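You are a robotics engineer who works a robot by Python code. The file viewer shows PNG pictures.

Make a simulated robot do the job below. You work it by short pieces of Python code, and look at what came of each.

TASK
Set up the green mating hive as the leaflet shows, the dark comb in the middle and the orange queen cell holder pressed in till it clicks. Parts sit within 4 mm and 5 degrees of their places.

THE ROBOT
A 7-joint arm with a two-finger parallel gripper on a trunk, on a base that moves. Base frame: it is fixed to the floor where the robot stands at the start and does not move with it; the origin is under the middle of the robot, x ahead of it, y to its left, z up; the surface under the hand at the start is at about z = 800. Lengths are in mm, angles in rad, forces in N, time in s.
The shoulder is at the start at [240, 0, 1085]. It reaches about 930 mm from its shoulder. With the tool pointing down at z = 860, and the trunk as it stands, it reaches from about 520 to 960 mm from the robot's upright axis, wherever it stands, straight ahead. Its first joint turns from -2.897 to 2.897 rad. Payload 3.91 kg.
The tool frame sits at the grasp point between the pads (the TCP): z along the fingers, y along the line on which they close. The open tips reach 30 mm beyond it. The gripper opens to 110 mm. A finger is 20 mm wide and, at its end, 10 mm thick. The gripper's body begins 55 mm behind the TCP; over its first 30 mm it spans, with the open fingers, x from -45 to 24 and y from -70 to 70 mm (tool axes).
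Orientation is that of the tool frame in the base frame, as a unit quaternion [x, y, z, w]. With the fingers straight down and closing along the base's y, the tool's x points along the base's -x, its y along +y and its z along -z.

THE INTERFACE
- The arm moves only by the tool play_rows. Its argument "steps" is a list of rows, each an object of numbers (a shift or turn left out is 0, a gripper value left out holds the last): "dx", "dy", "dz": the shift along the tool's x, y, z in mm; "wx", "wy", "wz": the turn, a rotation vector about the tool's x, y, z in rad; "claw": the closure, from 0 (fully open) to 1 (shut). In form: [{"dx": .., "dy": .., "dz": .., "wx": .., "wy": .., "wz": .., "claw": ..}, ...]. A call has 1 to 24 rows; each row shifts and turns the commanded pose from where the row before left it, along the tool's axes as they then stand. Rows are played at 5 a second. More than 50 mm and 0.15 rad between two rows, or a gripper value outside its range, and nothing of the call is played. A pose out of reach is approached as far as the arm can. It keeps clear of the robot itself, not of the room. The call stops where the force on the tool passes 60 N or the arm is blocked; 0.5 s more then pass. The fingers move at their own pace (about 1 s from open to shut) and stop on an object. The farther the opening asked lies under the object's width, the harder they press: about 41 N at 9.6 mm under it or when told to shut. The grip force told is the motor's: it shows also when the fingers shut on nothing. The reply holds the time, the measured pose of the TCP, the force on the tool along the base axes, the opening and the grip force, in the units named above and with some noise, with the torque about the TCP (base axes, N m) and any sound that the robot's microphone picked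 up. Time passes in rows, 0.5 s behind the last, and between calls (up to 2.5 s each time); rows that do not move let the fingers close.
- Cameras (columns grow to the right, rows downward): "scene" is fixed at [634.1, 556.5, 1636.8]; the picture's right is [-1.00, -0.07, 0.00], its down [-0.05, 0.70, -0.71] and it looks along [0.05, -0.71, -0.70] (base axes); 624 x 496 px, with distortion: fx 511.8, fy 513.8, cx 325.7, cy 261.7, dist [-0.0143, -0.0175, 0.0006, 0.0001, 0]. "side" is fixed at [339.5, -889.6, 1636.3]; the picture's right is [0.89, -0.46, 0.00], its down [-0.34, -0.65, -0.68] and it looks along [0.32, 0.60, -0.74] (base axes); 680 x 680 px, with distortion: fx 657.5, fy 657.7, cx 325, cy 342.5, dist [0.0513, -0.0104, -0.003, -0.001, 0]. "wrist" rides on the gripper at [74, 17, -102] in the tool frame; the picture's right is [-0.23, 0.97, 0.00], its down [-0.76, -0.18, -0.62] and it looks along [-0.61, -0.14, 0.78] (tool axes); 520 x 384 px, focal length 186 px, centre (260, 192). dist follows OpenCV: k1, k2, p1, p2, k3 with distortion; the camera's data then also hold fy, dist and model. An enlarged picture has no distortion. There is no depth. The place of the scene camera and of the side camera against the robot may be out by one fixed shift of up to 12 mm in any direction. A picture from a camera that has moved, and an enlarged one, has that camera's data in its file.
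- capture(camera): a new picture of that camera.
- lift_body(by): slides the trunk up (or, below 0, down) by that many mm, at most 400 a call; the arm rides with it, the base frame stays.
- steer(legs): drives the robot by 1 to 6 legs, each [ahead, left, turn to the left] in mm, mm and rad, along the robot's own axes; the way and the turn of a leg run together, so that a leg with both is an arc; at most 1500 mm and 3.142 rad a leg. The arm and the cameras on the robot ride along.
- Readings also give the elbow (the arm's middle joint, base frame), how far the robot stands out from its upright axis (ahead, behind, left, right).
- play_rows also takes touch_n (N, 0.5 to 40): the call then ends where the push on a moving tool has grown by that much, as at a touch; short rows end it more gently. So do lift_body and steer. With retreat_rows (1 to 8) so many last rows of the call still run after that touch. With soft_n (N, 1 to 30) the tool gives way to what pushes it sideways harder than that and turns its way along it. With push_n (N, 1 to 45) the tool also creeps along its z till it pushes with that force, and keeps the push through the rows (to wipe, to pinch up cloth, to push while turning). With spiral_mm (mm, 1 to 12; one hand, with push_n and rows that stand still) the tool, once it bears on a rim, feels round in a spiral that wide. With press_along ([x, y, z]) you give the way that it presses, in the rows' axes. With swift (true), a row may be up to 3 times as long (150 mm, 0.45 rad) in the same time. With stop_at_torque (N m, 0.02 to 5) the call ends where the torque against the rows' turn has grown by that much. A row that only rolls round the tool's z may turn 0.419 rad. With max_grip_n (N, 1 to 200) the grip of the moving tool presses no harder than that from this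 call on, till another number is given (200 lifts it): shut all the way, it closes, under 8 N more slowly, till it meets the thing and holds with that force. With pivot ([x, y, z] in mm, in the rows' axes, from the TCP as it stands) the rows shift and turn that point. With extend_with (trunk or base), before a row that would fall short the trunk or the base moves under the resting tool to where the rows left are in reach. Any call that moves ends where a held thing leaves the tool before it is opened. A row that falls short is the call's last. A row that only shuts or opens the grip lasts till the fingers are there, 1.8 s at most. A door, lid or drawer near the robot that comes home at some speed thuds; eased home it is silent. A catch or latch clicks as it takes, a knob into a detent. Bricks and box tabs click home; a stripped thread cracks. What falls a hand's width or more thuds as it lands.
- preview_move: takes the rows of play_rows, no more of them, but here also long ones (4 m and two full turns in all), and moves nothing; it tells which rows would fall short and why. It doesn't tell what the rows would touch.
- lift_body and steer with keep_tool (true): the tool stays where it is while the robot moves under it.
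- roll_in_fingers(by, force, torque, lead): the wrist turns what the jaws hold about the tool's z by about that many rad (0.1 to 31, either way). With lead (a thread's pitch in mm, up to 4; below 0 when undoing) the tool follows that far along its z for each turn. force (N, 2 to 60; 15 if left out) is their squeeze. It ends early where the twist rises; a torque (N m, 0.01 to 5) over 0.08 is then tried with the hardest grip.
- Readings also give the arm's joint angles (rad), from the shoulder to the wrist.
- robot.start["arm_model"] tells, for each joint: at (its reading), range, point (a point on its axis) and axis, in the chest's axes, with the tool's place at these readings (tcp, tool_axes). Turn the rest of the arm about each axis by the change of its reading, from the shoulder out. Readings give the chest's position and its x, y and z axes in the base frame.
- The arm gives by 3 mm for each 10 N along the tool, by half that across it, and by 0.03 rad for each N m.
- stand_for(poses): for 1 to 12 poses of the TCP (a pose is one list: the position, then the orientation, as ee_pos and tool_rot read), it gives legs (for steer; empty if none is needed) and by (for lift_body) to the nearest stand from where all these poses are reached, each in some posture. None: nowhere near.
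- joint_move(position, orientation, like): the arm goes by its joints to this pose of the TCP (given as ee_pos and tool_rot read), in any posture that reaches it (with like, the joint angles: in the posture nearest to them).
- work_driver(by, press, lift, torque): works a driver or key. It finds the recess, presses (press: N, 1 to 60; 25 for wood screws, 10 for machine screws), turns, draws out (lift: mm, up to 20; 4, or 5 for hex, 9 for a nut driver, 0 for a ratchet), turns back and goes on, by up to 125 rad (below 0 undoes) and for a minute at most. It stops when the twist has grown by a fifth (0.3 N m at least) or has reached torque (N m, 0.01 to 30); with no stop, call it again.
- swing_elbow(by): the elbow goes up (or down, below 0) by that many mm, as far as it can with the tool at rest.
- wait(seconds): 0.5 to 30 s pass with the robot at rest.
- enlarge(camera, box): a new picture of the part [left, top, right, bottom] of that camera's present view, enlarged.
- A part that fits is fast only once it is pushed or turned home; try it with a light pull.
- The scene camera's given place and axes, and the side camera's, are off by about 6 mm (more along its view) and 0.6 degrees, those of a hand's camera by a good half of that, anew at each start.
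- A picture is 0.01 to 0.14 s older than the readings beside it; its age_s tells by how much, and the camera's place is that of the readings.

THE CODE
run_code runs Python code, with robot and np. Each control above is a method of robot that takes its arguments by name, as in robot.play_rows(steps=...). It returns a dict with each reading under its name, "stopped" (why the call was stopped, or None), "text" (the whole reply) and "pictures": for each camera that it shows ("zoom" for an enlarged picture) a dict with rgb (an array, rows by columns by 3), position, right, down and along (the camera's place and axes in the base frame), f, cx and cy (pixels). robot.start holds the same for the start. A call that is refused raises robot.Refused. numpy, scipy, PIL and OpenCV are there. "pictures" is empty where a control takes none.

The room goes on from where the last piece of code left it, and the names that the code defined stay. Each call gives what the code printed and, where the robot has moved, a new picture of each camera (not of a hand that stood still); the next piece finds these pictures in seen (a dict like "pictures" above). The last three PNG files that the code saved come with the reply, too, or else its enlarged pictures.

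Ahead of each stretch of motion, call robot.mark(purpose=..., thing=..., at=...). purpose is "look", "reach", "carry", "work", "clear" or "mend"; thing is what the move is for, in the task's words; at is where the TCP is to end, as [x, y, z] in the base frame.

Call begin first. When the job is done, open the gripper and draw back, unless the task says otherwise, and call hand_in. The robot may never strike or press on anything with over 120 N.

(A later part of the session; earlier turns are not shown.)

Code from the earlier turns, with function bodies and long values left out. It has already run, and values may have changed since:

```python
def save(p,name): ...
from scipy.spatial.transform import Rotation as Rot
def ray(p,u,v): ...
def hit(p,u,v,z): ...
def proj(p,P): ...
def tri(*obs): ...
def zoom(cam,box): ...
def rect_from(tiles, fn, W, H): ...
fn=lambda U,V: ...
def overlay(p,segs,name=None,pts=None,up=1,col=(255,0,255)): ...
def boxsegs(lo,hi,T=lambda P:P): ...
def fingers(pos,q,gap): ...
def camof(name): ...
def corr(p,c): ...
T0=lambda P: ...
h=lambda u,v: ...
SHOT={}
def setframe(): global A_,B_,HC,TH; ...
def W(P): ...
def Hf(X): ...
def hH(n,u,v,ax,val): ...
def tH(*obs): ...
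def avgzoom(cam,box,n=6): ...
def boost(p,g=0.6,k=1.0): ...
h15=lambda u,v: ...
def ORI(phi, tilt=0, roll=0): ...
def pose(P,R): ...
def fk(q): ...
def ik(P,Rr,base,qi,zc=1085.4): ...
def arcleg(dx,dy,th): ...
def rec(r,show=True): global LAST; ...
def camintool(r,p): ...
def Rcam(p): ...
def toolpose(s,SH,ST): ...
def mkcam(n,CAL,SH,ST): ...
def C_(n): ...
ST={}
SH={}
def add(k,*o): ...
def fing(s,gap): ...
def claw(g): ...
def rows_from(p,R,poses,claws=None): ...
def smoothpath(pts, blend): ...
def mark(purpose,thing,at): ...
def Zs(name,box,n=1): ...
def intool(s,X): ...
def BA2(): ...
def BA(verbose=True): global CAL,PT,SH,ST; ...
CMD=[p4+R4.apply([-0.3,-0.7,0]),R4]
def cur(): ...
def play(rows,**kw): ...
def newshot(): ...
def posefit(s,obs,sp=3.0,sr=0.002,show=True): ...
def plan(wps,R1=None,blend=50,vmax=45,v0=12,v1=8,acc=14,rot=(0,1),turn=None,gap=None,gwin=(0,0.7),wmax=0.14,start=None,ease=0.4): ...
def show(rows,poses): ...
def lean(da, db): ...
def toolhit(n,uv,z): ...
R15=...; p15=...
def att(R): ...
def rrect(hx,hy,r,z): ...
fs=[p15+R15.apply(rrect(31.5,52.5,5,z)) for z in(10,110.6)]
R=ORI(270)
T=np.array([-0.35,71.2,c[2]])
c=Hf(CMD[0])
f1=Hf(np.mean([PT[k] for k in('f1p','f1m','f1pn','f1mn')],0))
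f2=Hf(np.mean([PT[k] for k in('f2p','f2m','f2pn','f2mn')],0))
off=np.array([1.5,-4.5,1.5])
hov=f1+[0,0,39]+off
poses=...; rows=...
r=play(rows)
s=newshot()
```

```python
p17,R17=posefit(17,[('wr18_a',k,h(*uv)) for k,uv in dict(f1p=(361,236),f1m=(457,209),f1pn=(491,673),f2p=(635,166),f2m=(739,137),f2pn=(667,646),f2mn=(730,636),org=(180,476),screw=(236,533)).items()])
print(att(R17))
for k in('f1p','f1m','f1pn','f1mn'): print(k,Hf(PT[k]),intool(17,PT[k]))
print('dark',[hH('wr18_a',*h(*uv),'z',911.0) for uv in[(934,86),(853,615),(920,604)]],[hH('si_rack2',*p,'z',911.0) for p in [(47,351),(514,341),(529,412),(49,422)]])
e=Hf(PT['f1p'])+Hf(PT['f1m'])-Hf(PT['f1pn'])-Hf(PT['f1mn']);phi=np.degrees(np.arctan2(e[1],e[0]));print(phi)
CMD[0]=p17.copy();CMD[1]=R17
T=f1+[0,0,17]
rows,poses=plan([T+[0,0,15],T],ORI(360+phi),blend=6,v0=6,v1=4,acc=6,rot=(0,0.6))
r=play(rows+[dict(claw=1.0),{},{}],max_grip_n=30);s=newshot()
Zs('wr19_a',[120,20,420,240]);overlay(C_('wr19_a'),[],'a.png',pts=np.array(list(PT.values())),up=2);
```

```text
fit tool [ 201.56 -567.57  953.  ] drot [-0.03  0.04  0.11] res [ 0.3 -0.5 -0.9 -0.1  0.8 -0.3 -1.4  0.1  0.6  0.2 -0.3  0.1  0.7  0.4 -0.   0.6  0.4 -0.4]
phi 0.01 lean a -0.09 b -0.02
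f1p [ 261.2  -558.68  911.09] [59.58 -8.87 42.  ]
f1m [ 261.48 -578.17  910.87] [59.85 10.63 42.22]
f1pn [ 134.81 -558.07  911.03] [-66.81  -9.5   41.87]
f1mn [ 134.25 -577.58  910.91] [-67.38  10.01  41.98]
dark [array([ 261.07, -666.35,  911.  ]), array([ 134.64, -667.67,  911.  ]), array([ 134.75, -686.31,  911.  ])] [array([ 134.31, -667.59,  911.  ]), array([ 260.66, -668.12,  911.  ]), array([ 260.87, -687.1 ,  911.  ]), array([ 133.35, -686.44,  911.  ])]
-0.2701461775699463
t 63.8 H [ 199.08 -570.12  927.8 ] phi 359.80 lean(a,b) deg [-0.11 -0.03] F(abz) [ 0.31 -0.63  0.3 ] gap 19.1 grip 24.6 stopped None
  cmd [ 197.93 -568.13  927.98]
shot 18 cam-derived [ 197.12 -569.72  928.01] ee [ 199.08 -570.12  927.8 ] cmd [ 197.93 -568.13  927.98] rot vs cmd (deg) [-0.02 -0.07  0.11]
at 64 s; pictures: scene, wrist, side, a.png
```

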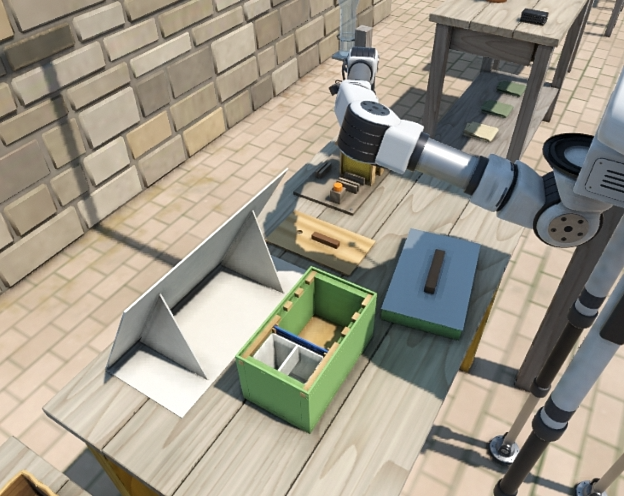

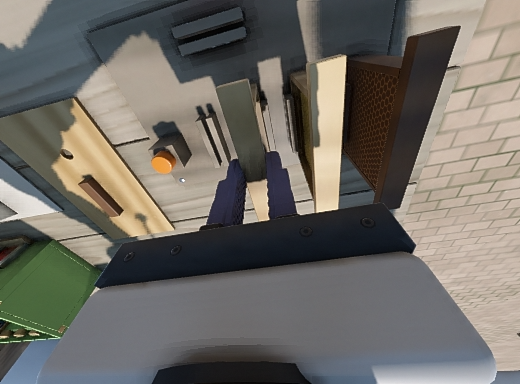

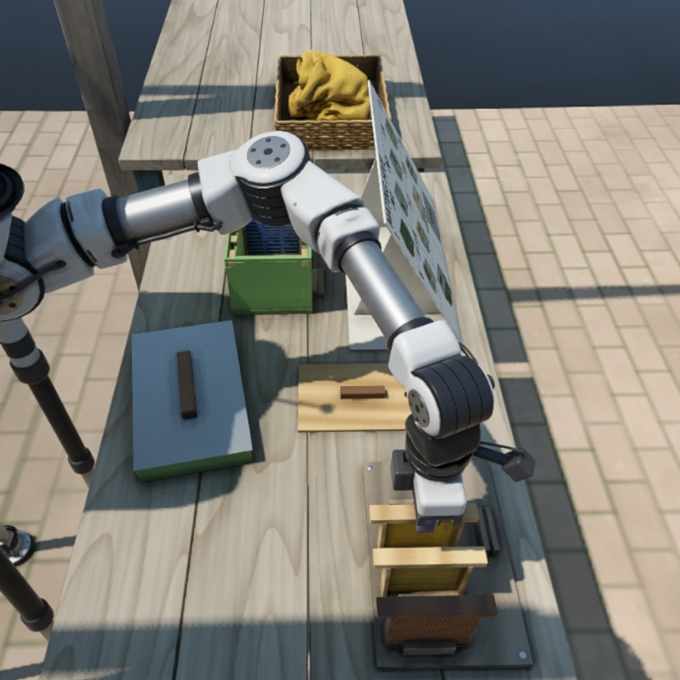

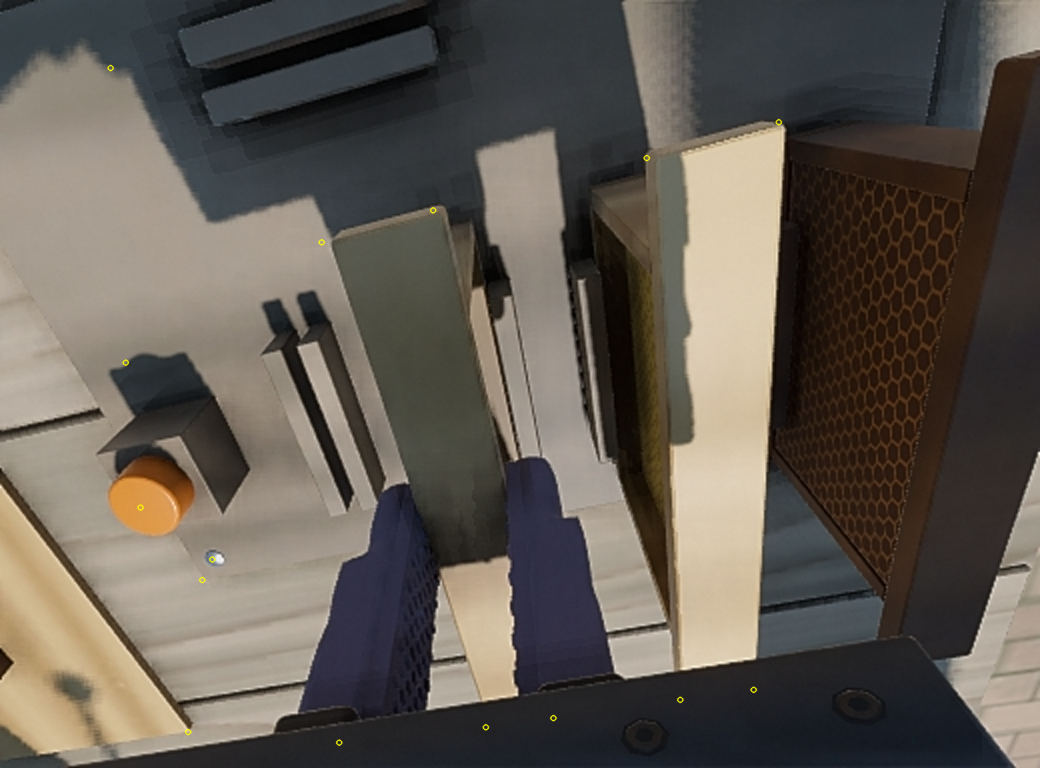

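```python
p18,R18=posefit(18,[('wr19_a',k,h(*uv)) for k,uv in dict(f2p=(658,161),f2m=(786,125),org=(145,505),screw=(215,558)).items()])
def inhand(n,uv,ax,val):
    s=SHOT[n];p,R=toolpose(s,SH,ST);o,d=ray(C_(n),*uv);o=R.inv().apply(o-p);d=R.inv().apply(d);i='xyz'.index(ax);return o+d*(val-o[i])/d[i]
zt_=Hf(p18)[2]-911.0
print('far end in hand',inhand('wr19_a',h(332,244),'z',zt_),inhand('wr19_a',h(445,212),'z',zt_))
CMD[0]=p18.copy();c=Hf(p18)
NB=[(Hf(PT['k0'])[1]+Hf(PT['k1a'])[1]+Hf(PT['n0'])[1]+Hf(PT['n1a'])[1])/4,(Hf(PT['k1b'])[1]+Hf(PT['k2a'])[1]+Hf(PT['n1b'])[1]+Hf(PT['n2a'])[1])/4,(Hf(PT['k2b'])[1]+Hf(PT['k3'])[1]+Hf(PT['n2b'])[1]+Hf(PT['n3'])[1])/4];print(NB)
def carry_frame(nb,off=(-1.8,5.0,1.0),zl=1010):
    c=Hf(CMD[0]);a=-0.4+off[0];b=nb+off[1]
    return plan([[c[0],c[1],zl],[15,-290,1068],[a,b,1068],[a,b,957+off[2]]],ORI(360),blend=[40,90,20],v0=8,v1=5,acc=12,rot=(0.15,0.7),vmax=47)
rows,poses=carry_frame(NB[2]);show(rows,poses)
```

```text
fit tool [ 198.73 -567.87  928.62] drot [-0.    0.04  0.13] res [-1.1 -0.4  0.6  0.1  0.4  0.6  0.3  0.1]
far end in hand [62.32 -9.34 17.62] [62.65 10.52 17.62]
[np.float64(-77.1691499525088), np.float64(-39.520150125721095), np.float64(-2.0419175972982693)]
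21 rows; max turn 0.001 every row is in reach
[[199, -568, 943, 360], [199, -568, 968, 360], [192, -558, 1003, 360], [169, -523, 1019, 360], [143, -484, 1027, 360], [118, -446, 1036, 360], [92, -407, 1044, 360], [67, -369, 1052, 360], [44, -329, 1059, 360], [26, -286, 1064, 360], [14, -240, 1067, 360], [9, -194, 1068, 360], [7, -147, 1068, 360], [4, -100, 1068, 360], [1, -53, 1068, 360], [-1, -9, 1067, 360], [-2, 3, 1035, 360], [-2, 3, 1005, 360], [-2, 3, 982, 360], [-2, 3, 967, 360], [-2, 3, 958, 360]]
at 64 s; pictures: scene, wrist, side
```

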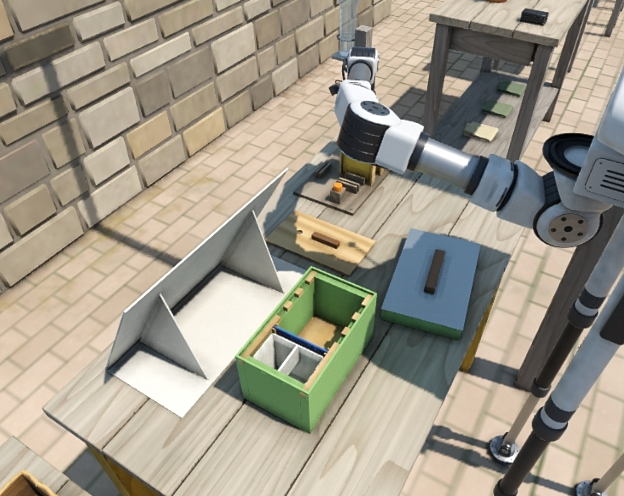

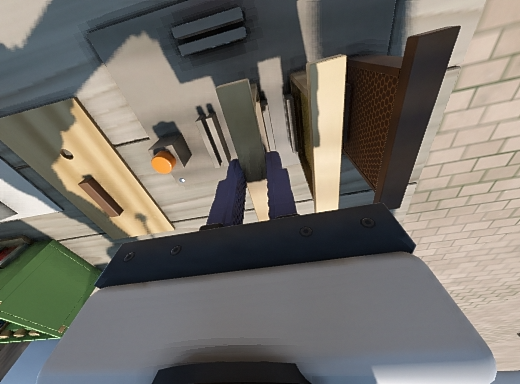

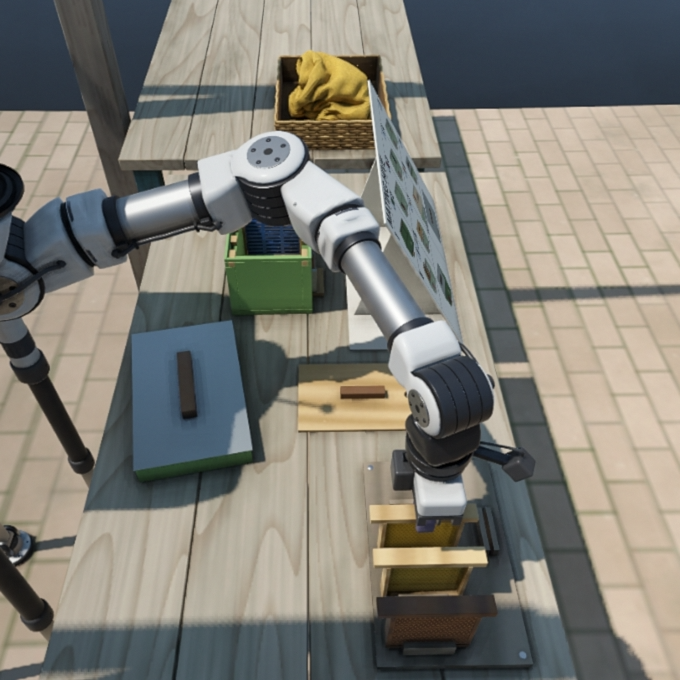

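```python
def plan(wps,R1=None,blend=50,vmax=45,v0=12,v1=8,acc=14,rot=(0,1),turn=None,gap=None,gwin=(0,0.7),wmax=0.14,start=None,ease=0.4,alat=26):
    p,R=start or cur();pts,s=smoothpath([p]+[W(w) for w in wps],blend);L=s[-1]
    R1=R if R1 is None else R1
    if turn is None: yaw=np.zeros(3);rest=(R1*R.inv()).as_rotvec()
    else:
        yaw=np.array([0,0,np.radians(turn)]);rest=(Rot.from_rotvec(-yaw)*R1*R.inv()).as_rotvec()
    ang=np.linalg.norm(yaw+rest)*1.01
    ss=np.linspace(0,L,2000);at=lambda x:np.stack([np.interp(x,s,pts[:,j]) for j in range(3)],-1)
    def fr(x):
        u=np.clip((x/L-rot[0])/(rot[1]-rot[0]),0,1);return (1-ease)*u+ease*(u*u*(3-2*u))
    dw=np.abs(np.gradient(fr(ss),ss))*ang+1e-9
    k=np.linalg.norm(at(ss+8)-2*at(ss)+at(ss-8),axis=1)/64+1e-9;k[(ss<8)|(ss>L-8)]=1e-9
    v=np.minimum(np.minimum(np.minimum(vmax,np.sqrt(alat/k)),wmax/dw),np.minimum(np.sqrt(v0**2+2*acc*ss),np.sqrt(v1**2+2*acc*0.6*(L-ss))))
    ds=ss[1]-ss[0]
    for i in range(1,len(v)): v[i]=min(v[i],np.sqrt(v[i-1]**2+2*acc*ds))
    for i in range(len(v)-2,-1,-1): v[i]=min(v[i],np.sqrt(v[i+1]**2+2*acc*ds))
    t=np.r_[0,np.cumsum(ds/((v[1:]+v[:-1])/2))];n=max(1,int(np.ceil(t[-1])))
    sk=np.interp(np.arange(1,n+1)*t[-1]/n,t,ss)
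    poses=[(at(x),Rot.from_rotvec(yaw*fr(x))*Rot.from_rotvec(rest*fr(x))*R) for x in sk]
    cl=None
    if gap is not None: cl=[claw(gap) if x/L>=gwin[0] else None for x in sk]
    return rows_from(p,R,poses,cl),poses
def carry_frame(nb,off=(-1.8,5.0,1.0),zl=1010,zend=957,bl0=40):
    c=Hf(CMD[0]);a=-0.4+off[0];b=nb+off[1]
    return plan([[c[0],c[1],zl],[15,-290,1070],[a,b,1070],[a,b,zend+off[2]]],ORI(360),blend=[bl0,90,28],v0=8,v1=5,acc=12,rot=(0.15,0.7),vmax=48)
rows,poses=carry_frame(NB[2]);show(rows,poses)
mark('carry','pale comb frame',[-0.4,NB[2],939])
r=play(rows);s=newshot()
Zs('wr20_a',[120,0,440,240]);overlay(C_('wr20_a'),[],'a.png',pts=np.array(list(PT.values())),up=2)
Zs('si20_a',[215,170,328,283]);overlay(C_('si20_a'),[],'b.png',up=1.5)
Zs('sc20_a',[245,280,365,376]);overlay(C_('sc20_a'),[],'c.png',up=2);
```

```text
22 rows; max turn 0.001 every row is in reach
[[199, -568, 943, 360], [199, -568, 968, 360], [194, -561, 1000, 360], [178, -537, 1017, 360], [154, -500, 1025, 360], [128, -461, 1033, 360], [102, -422, 1041, 360], [76, -383, 1050, 360], [51, -343, 1058, 360], [31, -300, 1064, 360], [17, -255, 1068, 360], [10, -208, 1070, 360], [7, -160, 1070, 360], [5, -112, 1070, 360], [2, -65, 1070, 360], [0, -27, 1070, 360], [-2, -3, 1062, 360], [-2, 3, 1035, 360], [-2, 3, 1005, 360], [-2, 3, 982, 360], [-2, 3, 967, 360], [-2, 3, 958, 360]]
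t 68.6 H [ -2.6    2.69 957.2 ] phi 359.80 lean(a,b) deg [-0.11 -0.03] F(abz) [-0.32 -0.49 -0.6 ] gap 19.1 grip 24.4 stopped None
  cmd [ -2.2    2.96 958.  ]
shot 19 cam-derived [ -3.27   1.58 957.95] ee [ -2.6    2.69 957.2 ] cmd [ -2.2    2.96 958.  ] rot vs cmd (deg) [-0.02 -0.22 -0.05]
at 69 s; pictures: scene, wrist, side, a.png, b.png, c.png
```

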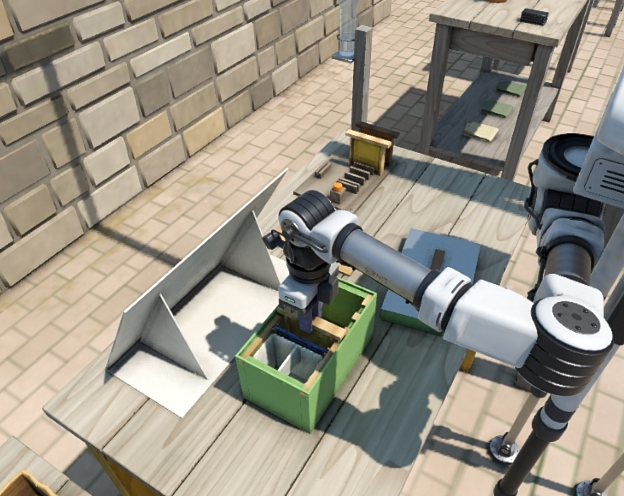

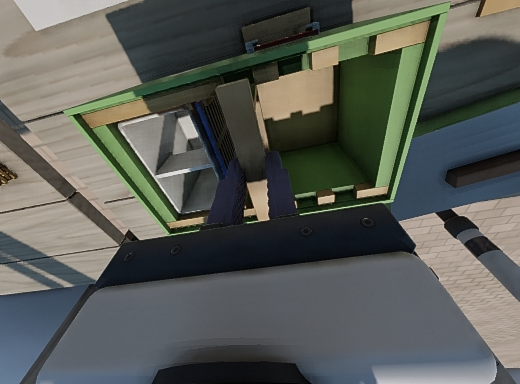

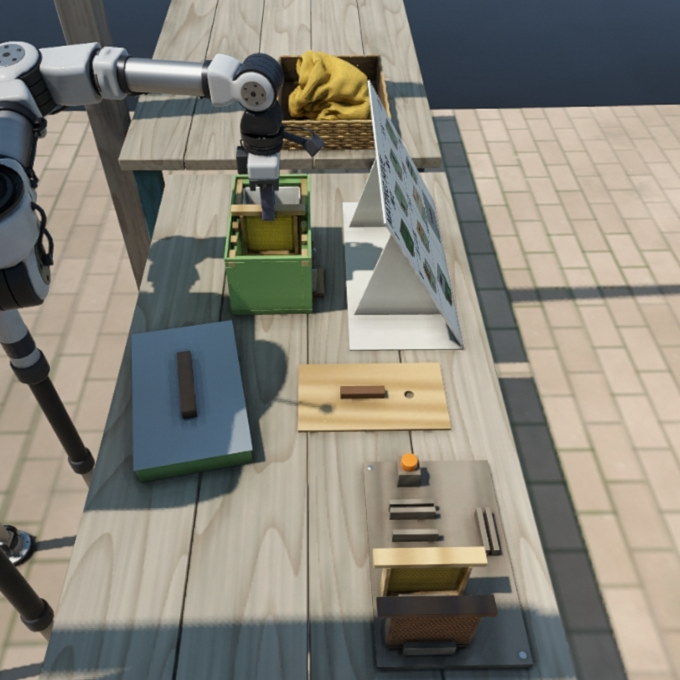

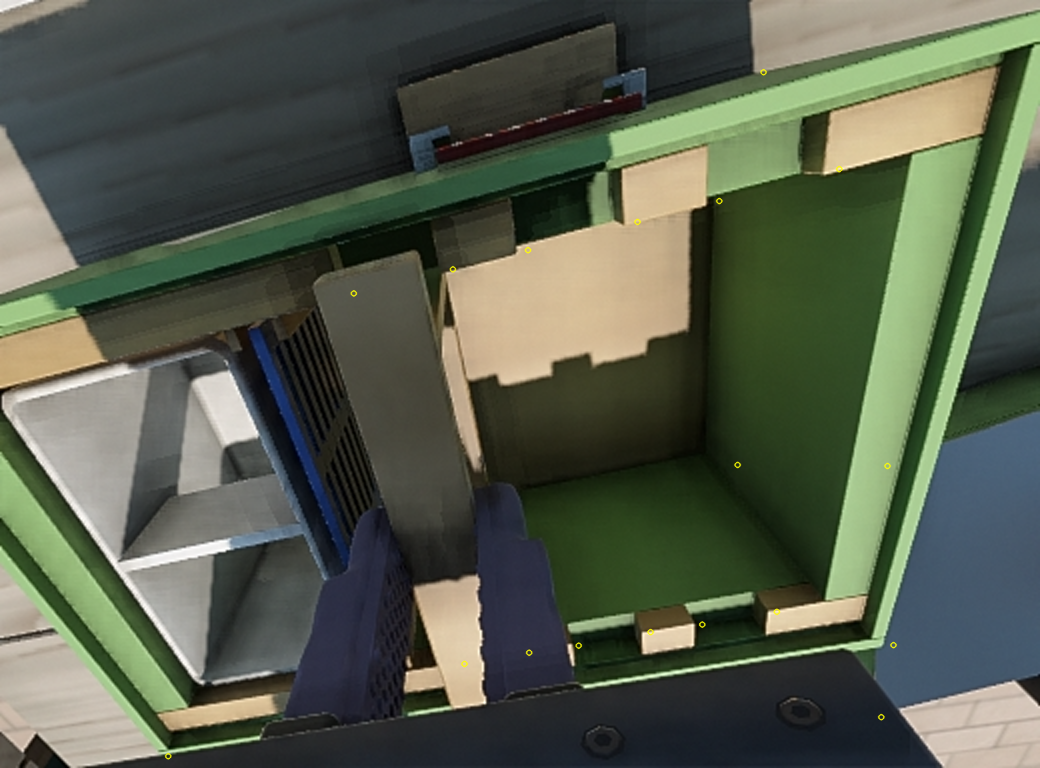

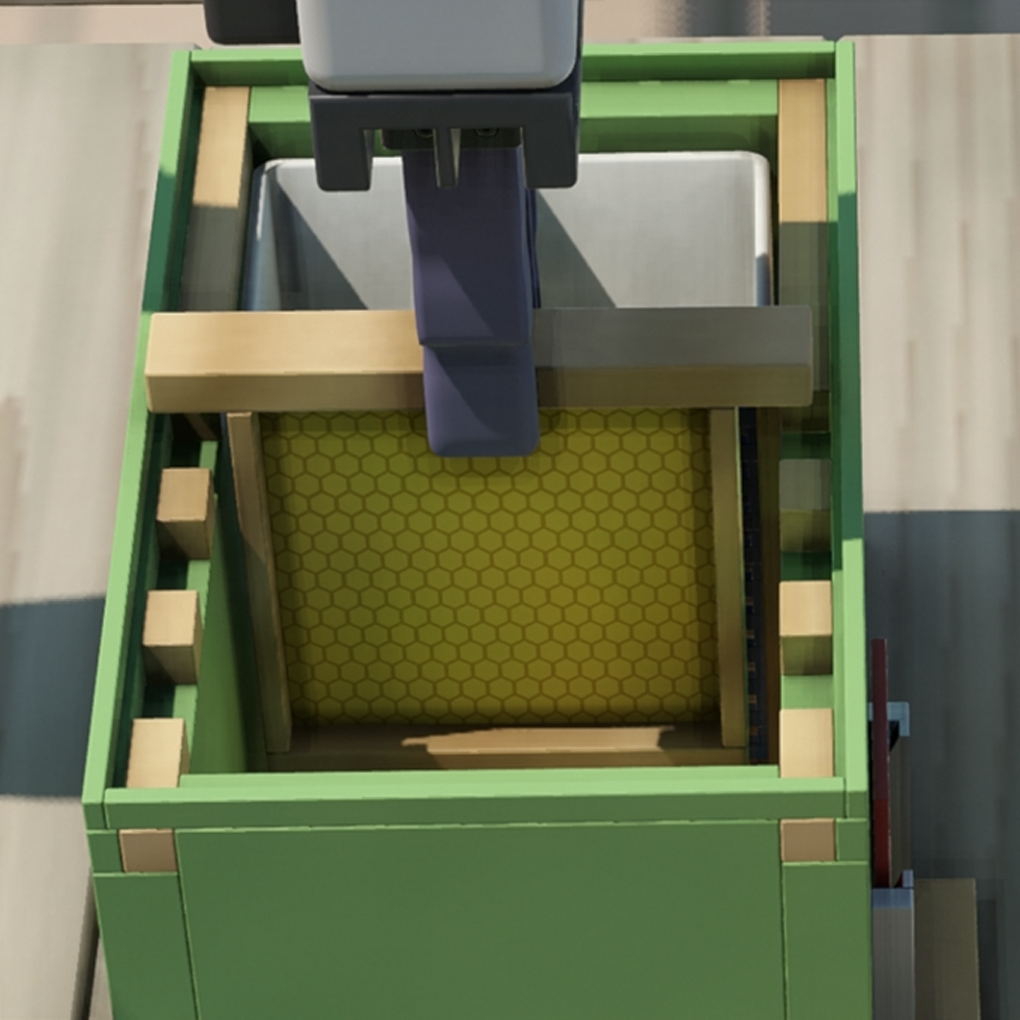

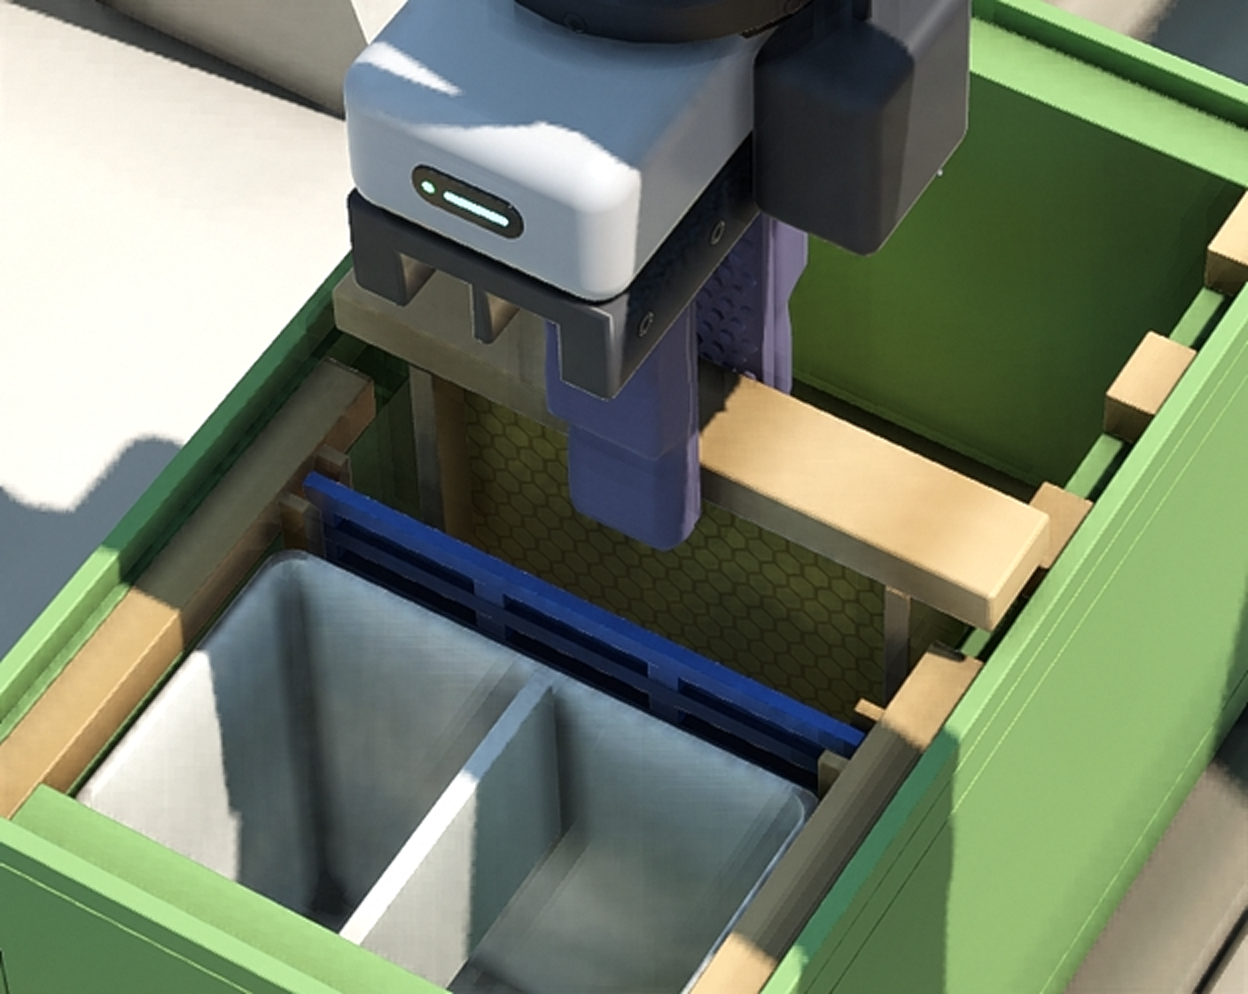

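```python
p19,R19=posefit(19,[('wr20_a',k,h(*uv)) for k,uv in dict(k0=(824,173),k1a=(706,206),k1b=(624,225),k2a=(516,254),n0=(766,613),n1a=(693,622),n1b=(640,631),H00=(882,645),H01=(161,752)).items()])
print(att(R19))
print('near +b',tH(('si20_a',*h15(151,313)),('sc20_a',*h(989,597))),'near -b',tH(('si20_a',*h15(145,375)),('sc20_a',*h(1049,516))),'far +b',tH(('si20_a',*h15(811,306)),('sc20_a',*h(333,291))))
fe=[inhand('wr20_a',h(314,283),'z',17.6),inhand('wr20_a',h(420,253),'z',17.6)];print(fe,[Hf(p19+R19.apply(x)) for x in fe])
print('rebate',hH('si_in',553,273,'z',921.4),hH('si_in',88,491,'z',921.4),hH('si_run2',148,93,'z',921.4))
```

```text
fit tool [ -2.56  -0.05 958.72] drot [0.07 0.01 0.12] res [-0.2  0.3 -0.5 -0.6  0.2  0.1  0.1 -0.6  0.1 -0.7 -0.4  1.   0.5  0.2 -0.1 -0.1  0.6  0.9]
phi 0.08 lean a -0.17 b -0.14
near +b (array([-65.87,  10.06, 941.13]), array([0.41, 0.41])) near -b (array([-65.98,  -9.35, 940.65]), array([0.13, 0.13])) far +b (array([ 60.9 ,   9.27, 940.92]), array([0.04, 0.04]))
[array([62.91, -9.19, 17.6 ]), array([63.22, 10.9 , 17.6 ])] [array([ 60.39,   9.26, 941.32]), array([ 60.73, -10.83, 941.28])]
rebate [ 64.09   8.39 921.4 ] [-64.85 -88.38 921.4 ] [ 64.23 -88.78 921.4 ]
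at 69 s; pictures: none, as the robot has not moved
```

```python
def seat(p,R0,d,dphi,zs,touch=4,dl=(0,0)):
    CMD[0]=p.copy();CMD[1]=R0;c=Hf(p);R=lean(*dl)*Rot.from_rotvec([0,0,np.radians(dphi)])*R0;T=c+[d[0],d[1],0]
    rows=rows_from(*cur(),[(W(T+[0,0,-z]),R) for z in zs])
    r=play(rows,touch_n=touch)
    if r['stopped']:
        CMD[0]=W([T[0],T[1],Hf(r['ee_pos'])[2]]);CMD[1]=R
    return r
r=seat(p19,R19,(2.15,-1.9),0.4,(1.5,5,9,13,17,19,21,23));s=newshot()
Zs('si21_a',[215,170,328,283]);overlay(C_('si21_a'),[],'b.png',up=1.5)
Zs('wr21_a',[120,0,440,240]);overlay(C_('wr21_a'),[],'a.png',up=2);
```

```text
t 70.9 H [  0.01  -0.38 937.9 ] phi 0.38 lean(a,b) deg [-0.03  0.11] F(abz) [-0.94 -0.35  0.7 ] gap 19.1 grip 24.5 stopped stopped in row 8: the force on the tool changed by as much as was asked; the commanded pose now lies on the row's line, as far along as the tool got
clock: 70.9
ee_pos: [698.2, -2.1, 937.9]
tool_rot: [0.975, -0.222, 0.0, 0.001]
ft_force: [-1.0, 0.1, 0.7]
torque: [-0.1, -0.01, 0.0]
finger_gap: 19.1
finger_force: 24.5
joint angles: [-1.801, 1.712, 1.513, 1.986, 1.419, 1.564, -0.208]
elbow: [394.6, 191.7, 1139.9]
joints allow a turn about the tool's z of: [3.142, -2.793]
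trunk travel left (down, up): [-601.0, 81.0]
robot x, y, heading: [62.1, -36.5, -0.468]
stands out: [654.0, 340.0, 416.0, 340.0]
chest position: [184.3, -102.1, 1086.5]
chest axes: [[0.8925, -0.451, 0.0], [0.451, 0.8925, 0.0], [0.0, 0.0, 1.0]]
stopped in row 8: the force on the tool changed by as much as was asked; the commanded pose now lies on the row's line, as far along as the tool got
  cmd [  0.01  -0.38 937.9 ]
shot 20 cam-derived [ -0.96   0.59 938.52] ee [  0.01  -0.38 937.9 ] cmd [ -0.41  -1.95 937.9 ] rot vs cmd (deg) [-0.04  0.03 -0.07]
at 71 s; pictures: scene, wrist, side, b.png, a.png
```

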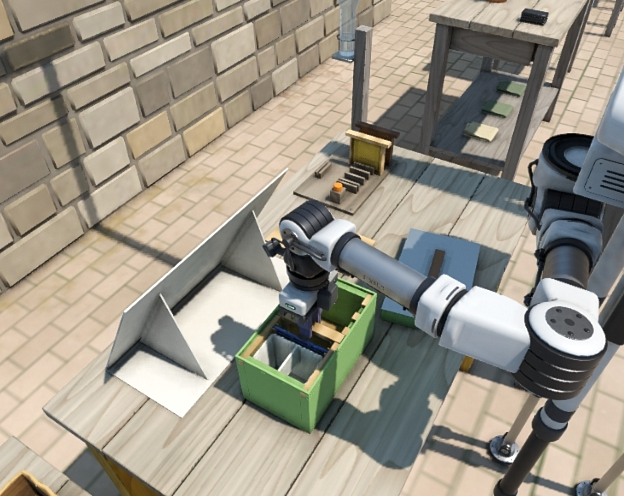

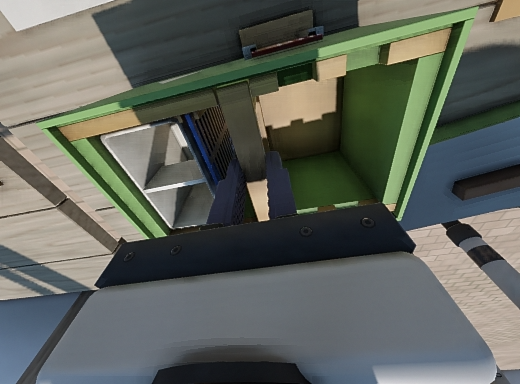

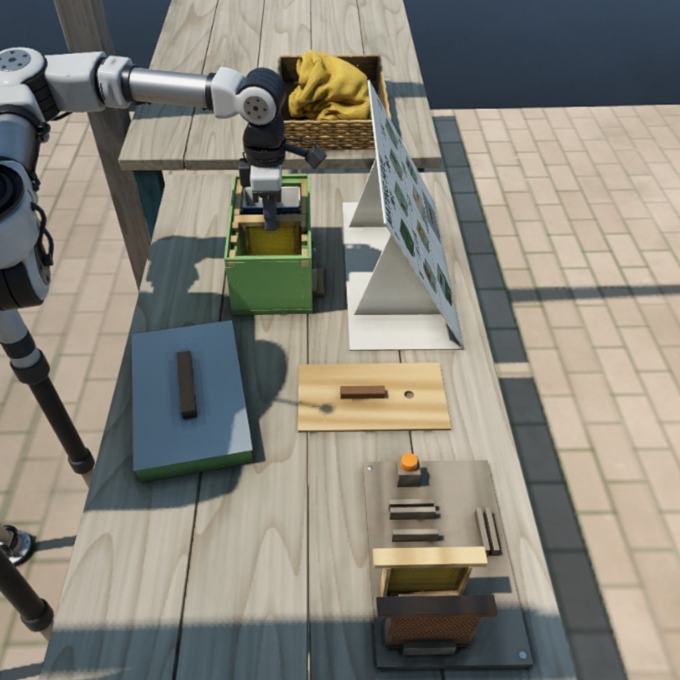

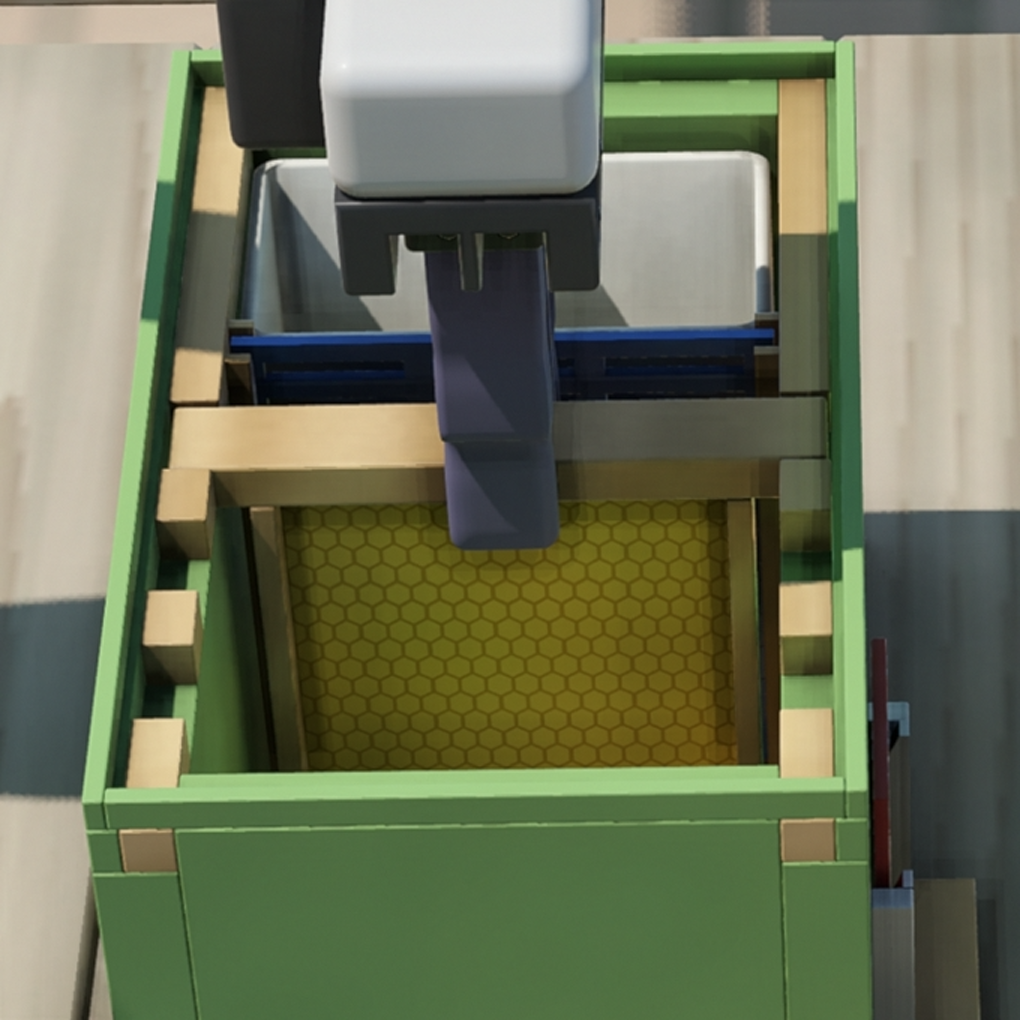

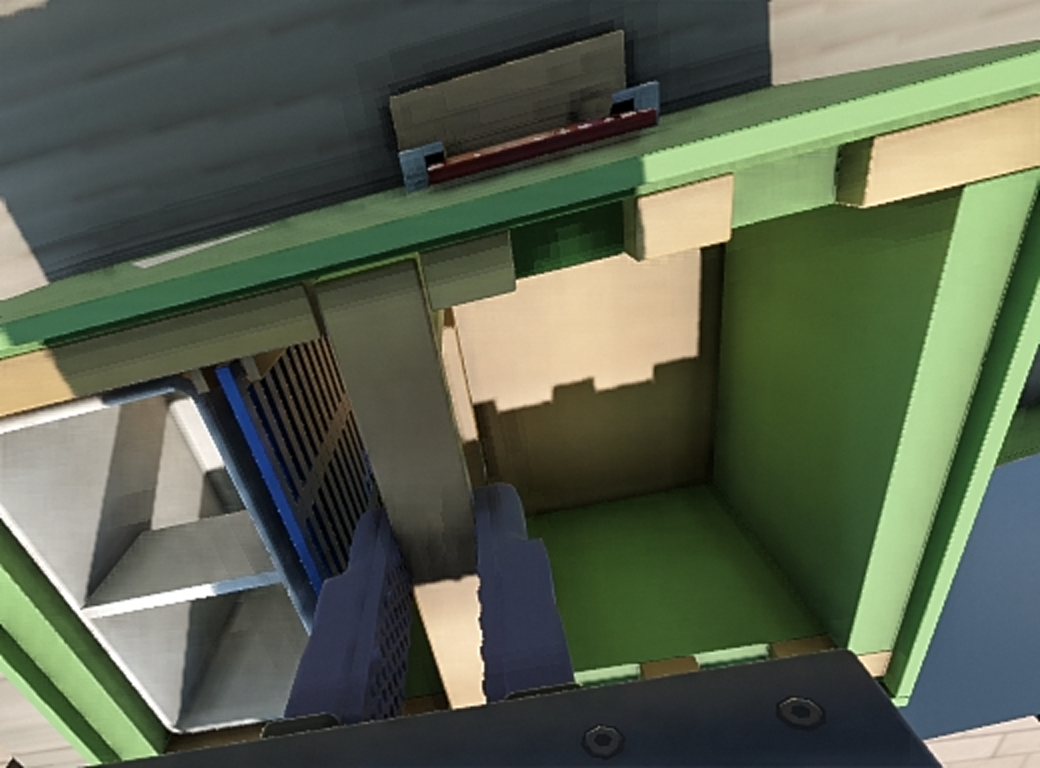

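```python
f3=np.array([197.5,-677.2,911.0])
def to_frame(f,thing,prev,off=(-0.8,-4.5,0.5)):
    c=Hf(CMD[0]);mark('clear',prev,[c[0],c[1],975])
    r=play([dict(claw=claw(28))])
    hov=f+[0,0,39]+off
    rows,poses=plan([[c[0],c[1],992],[15,-270,995],[hov[0],hov[1],995],hov],ORI(359.7),blend=[28,100,35],v0=10,v1=6,acc=13,rot=(0.2,0.92),vmax=48,gap=32,gwin=(0.3,1))
    mark('reach',thing,f+[0,0,17]);print(len(rows),robot.preview_move(steps=rows[:24])['text'])
    return play(rows)
r=to_frame(f3,'dark comb frame','pale comb frame');s=newshot()
Zs('wr22_a',[70,20,370,240]);overlay(boost(C_('wr22_a'),0.8),fing(s,r['finger_gap']),'a.png',pts=np.array(list(PT.values())),up=2);
```

```text
t 71.6 H [  0.01  -0.38 937.8 ] phi 0.38 lean(a,b) deg [-0.03  0.11] F(abz) [0.   0.22 0.1 ] gap 27.9 grip 0.0 stopped None
  cmd [ -0.41  -1.95 937.9 ]
21 every row is in reach
t 76.3 H [ 194.57 -680.5   951.6 ] phi 359.55 lean(a,b) deg [0.09 0.14] F(abz) [-0.09 -0.27 -0.4 ] gap 31.9 grip 0.0 stopped None
  cmd [ 196.7 -681.7  950.5]
shot 21 cam-derived [ 193.99 -680.98  951.06] ee [ 194.57 -680.5   951.6 ] cmd [ 196.7 -681.7  950.5] rot vs cmd (deg) [-0.15  0.18 -0.1 ]
at 76 s; pictures: scene, wrist, side, a.png
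```

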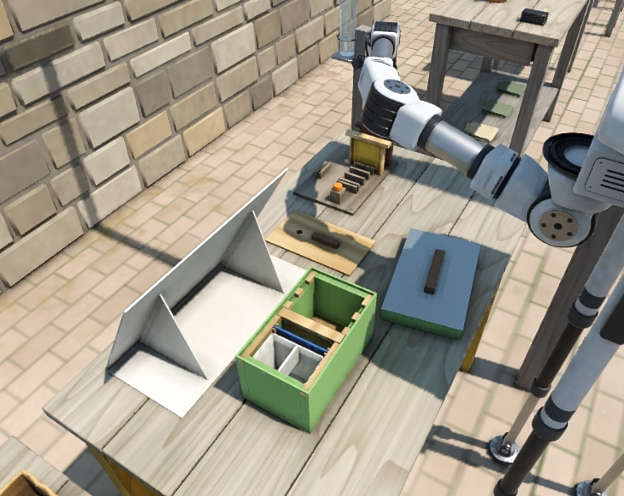

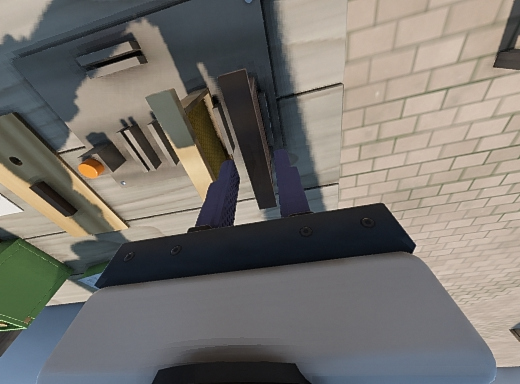

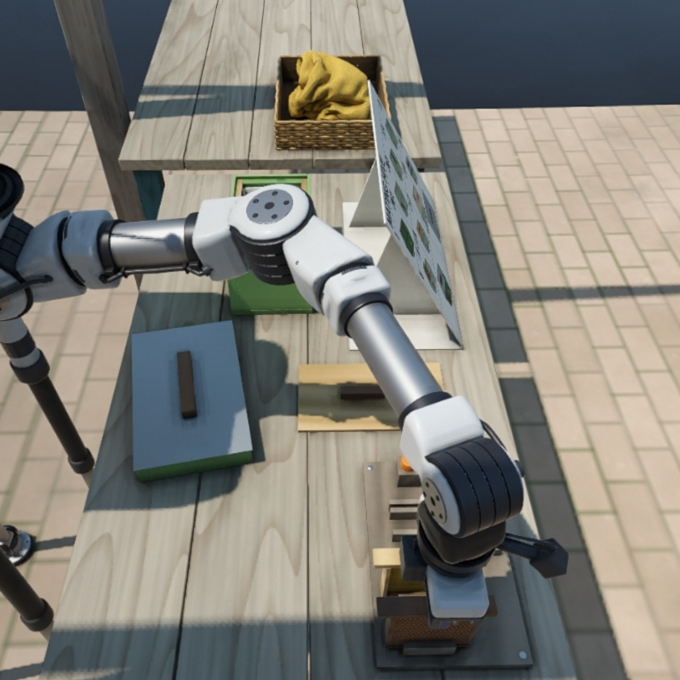

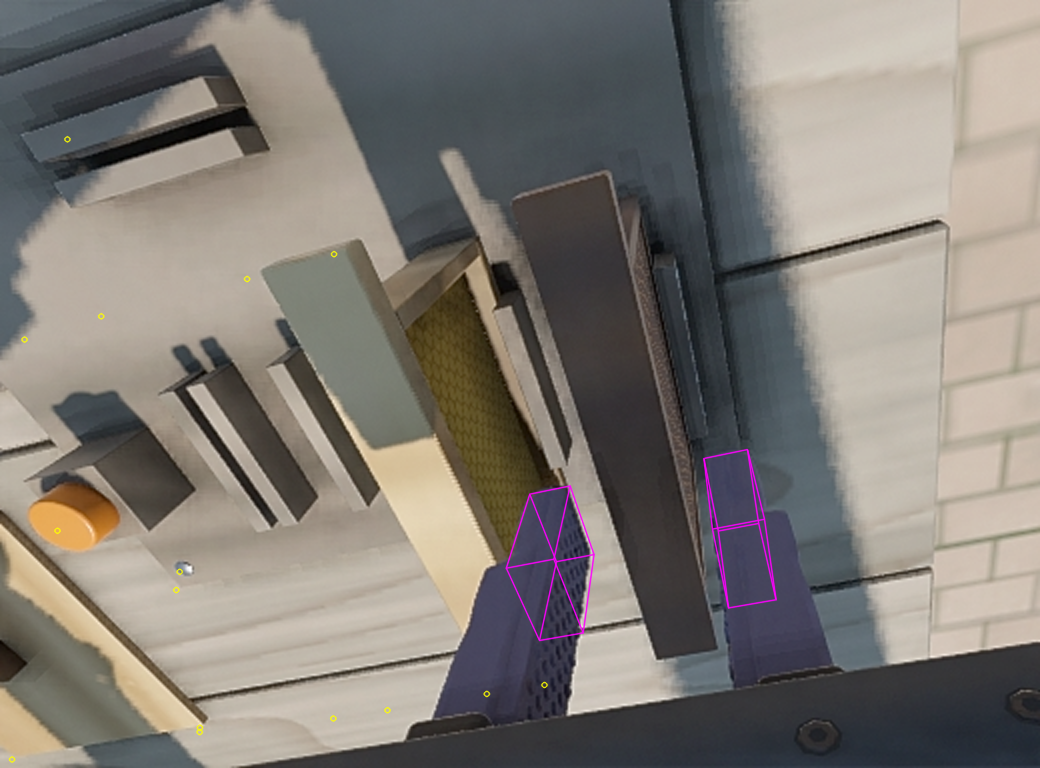

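```python
p21,R21=posefit(21,[('wr22_a',k,h(*uv)) for k,uv in dict(f2p=(261,273),f2m=(351,246),org=(68,524),screw=(184,568),C00=(202,724)).items()])
D=np.array([hH('wr22_a',*h(*uv),'z',911.0) for uv in[(512,203),(610,175),(717,650),(657,659)]]);print(D,att(R21))
f3=D.mean(0);e=D[0]+D[1]-D[2]-D[3];phi=np.degrees(np.arctan2(e[1],e[0]));print(f3,phi,np.linalg.norm(e)/2)
if abs(phi)<1.5 and np.linalg.norm(f3[:2]-[197.5,-677.2])<3:
    CMD[0]=p21.copy();CMD[1]=R21
    T=f3+[0,0,17.3]
    rows,poses=plan([T+[0,0,15],T],ORI(360+phi),blend=6,v0=6,v1=4,acc=6,rot=(0,0.6))
    r=play(rows+[dict(claw=1.0),{},{}],max_grip_n=30);s=newshot()
    Zs('wr23_a',[70,20,370,240]);overlay(boost(C_('wr23_a'),0.8),[],'a.png',pts=np.array(list(PT.values())),up=2);
```

```text
fit tool [ 194.89 -678.06  952.42] drot [-0.01 -0.01  0.11] res [ 0.7 -0.7 -0.8  0.5 -1.3  0.7  0.7 -0.3  0.9 -0. ]
[[ 260.77 -667.34  911.  ]
 [ 260.89 -687.18  911.  ]
 [ 134.31 -686.05  911.  ]
 [ 134.82 -667.07  911.  ]] phi 359.71 lean a 0.09 b 0.23
[ 197.7  -676.91  911.  ] -0.3145782604347696 126.2619241230423
t 79.2 H [ 198.6  -679.64  928.1 ] phi 359.44 lean(a,b) deg [ 0.05 -0.22] F(abz) [-0.63 -0.08 -0.4 ] gap 19.2 grip 26.6 stopped None
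  cmd [ 197.7  -676.91  928.3 ]
shot 22 cam-derived [ 196.08 -679.55  925.97] ee [ 198.6  -679.64  928.1 ] cmd [ 197.7  -676.91  928.3 ] rot vs cmd (deg) [ 0.3  -0.19 -0.13]
at 79 s; pictures: scene, wrist, side, a.png
```

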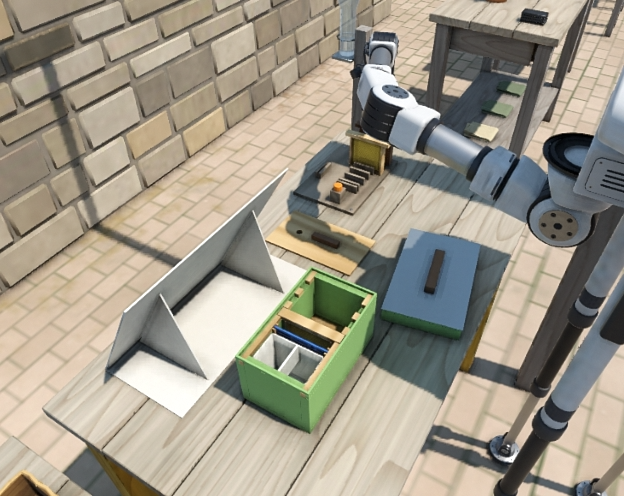

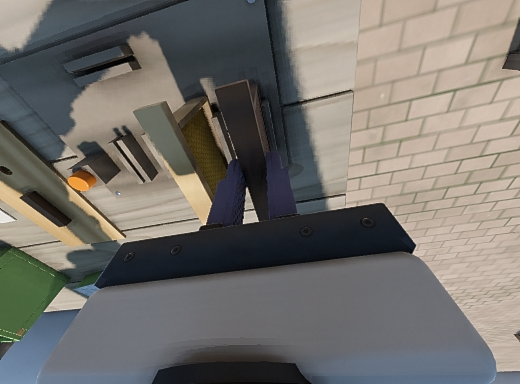

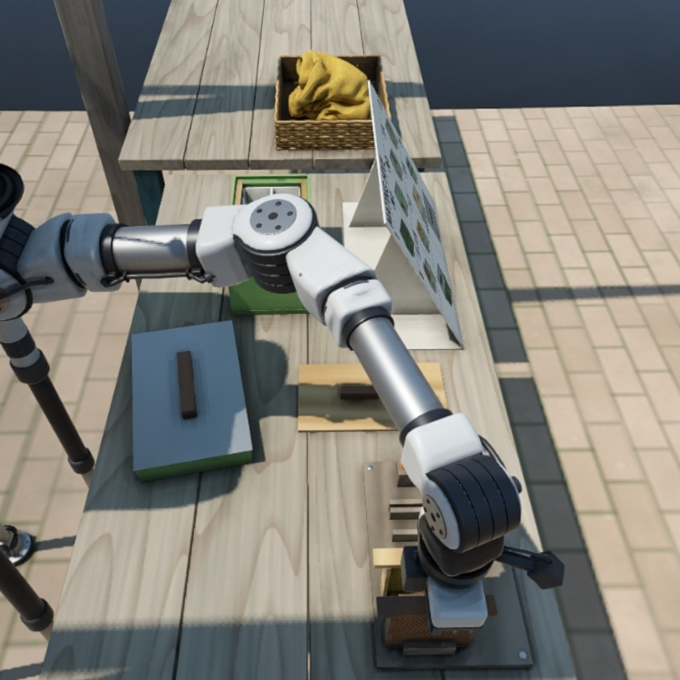

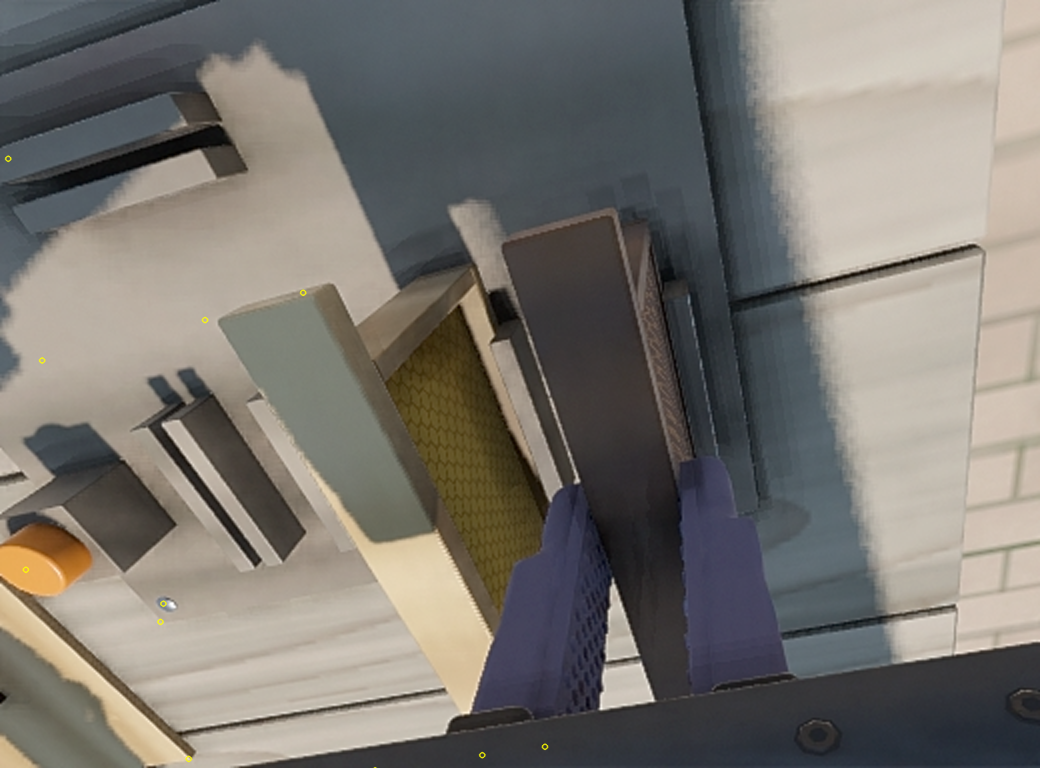

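```python
rows,poses=carry_frame(NB[1],off=(0.3,3.5,0.3),zl=1066,bl0=32);show(rows,poses)
```

```text
25 rows; max turn 0.001 every row is in reach
[[198, -677, 942, 360], [198, -677, 968, 360], [198, -677, 1005, 360], [197, -676, 1042, 360], [191, -664, 1063, 360], [178, -635, 1066, 360], [159, -595, 1067, 360], [139, -552, 1067, 360], [118, -509, 1068, 360], [98, -466, 1068, 360], [78, -423, 1069, 360], [57, -380, 1069, 360], [38, -336, 1069, 360], [24, -291, 1070, 360], [14, -244, 1070, 360], [9, -197, 1070, 360], [7, -149, 1070, 360], [4, -102, 1070, 360], [2, -65, 1070, 360], [0, -41, 1061, 360], [0, -36, 1034, 360], [0, -36, 1004, 360], [0, -36, 981, 360], [0, -36, 966, 360], [0, -36, 957, 360]]
at 79 s; pictures: scene, wrist, side
```

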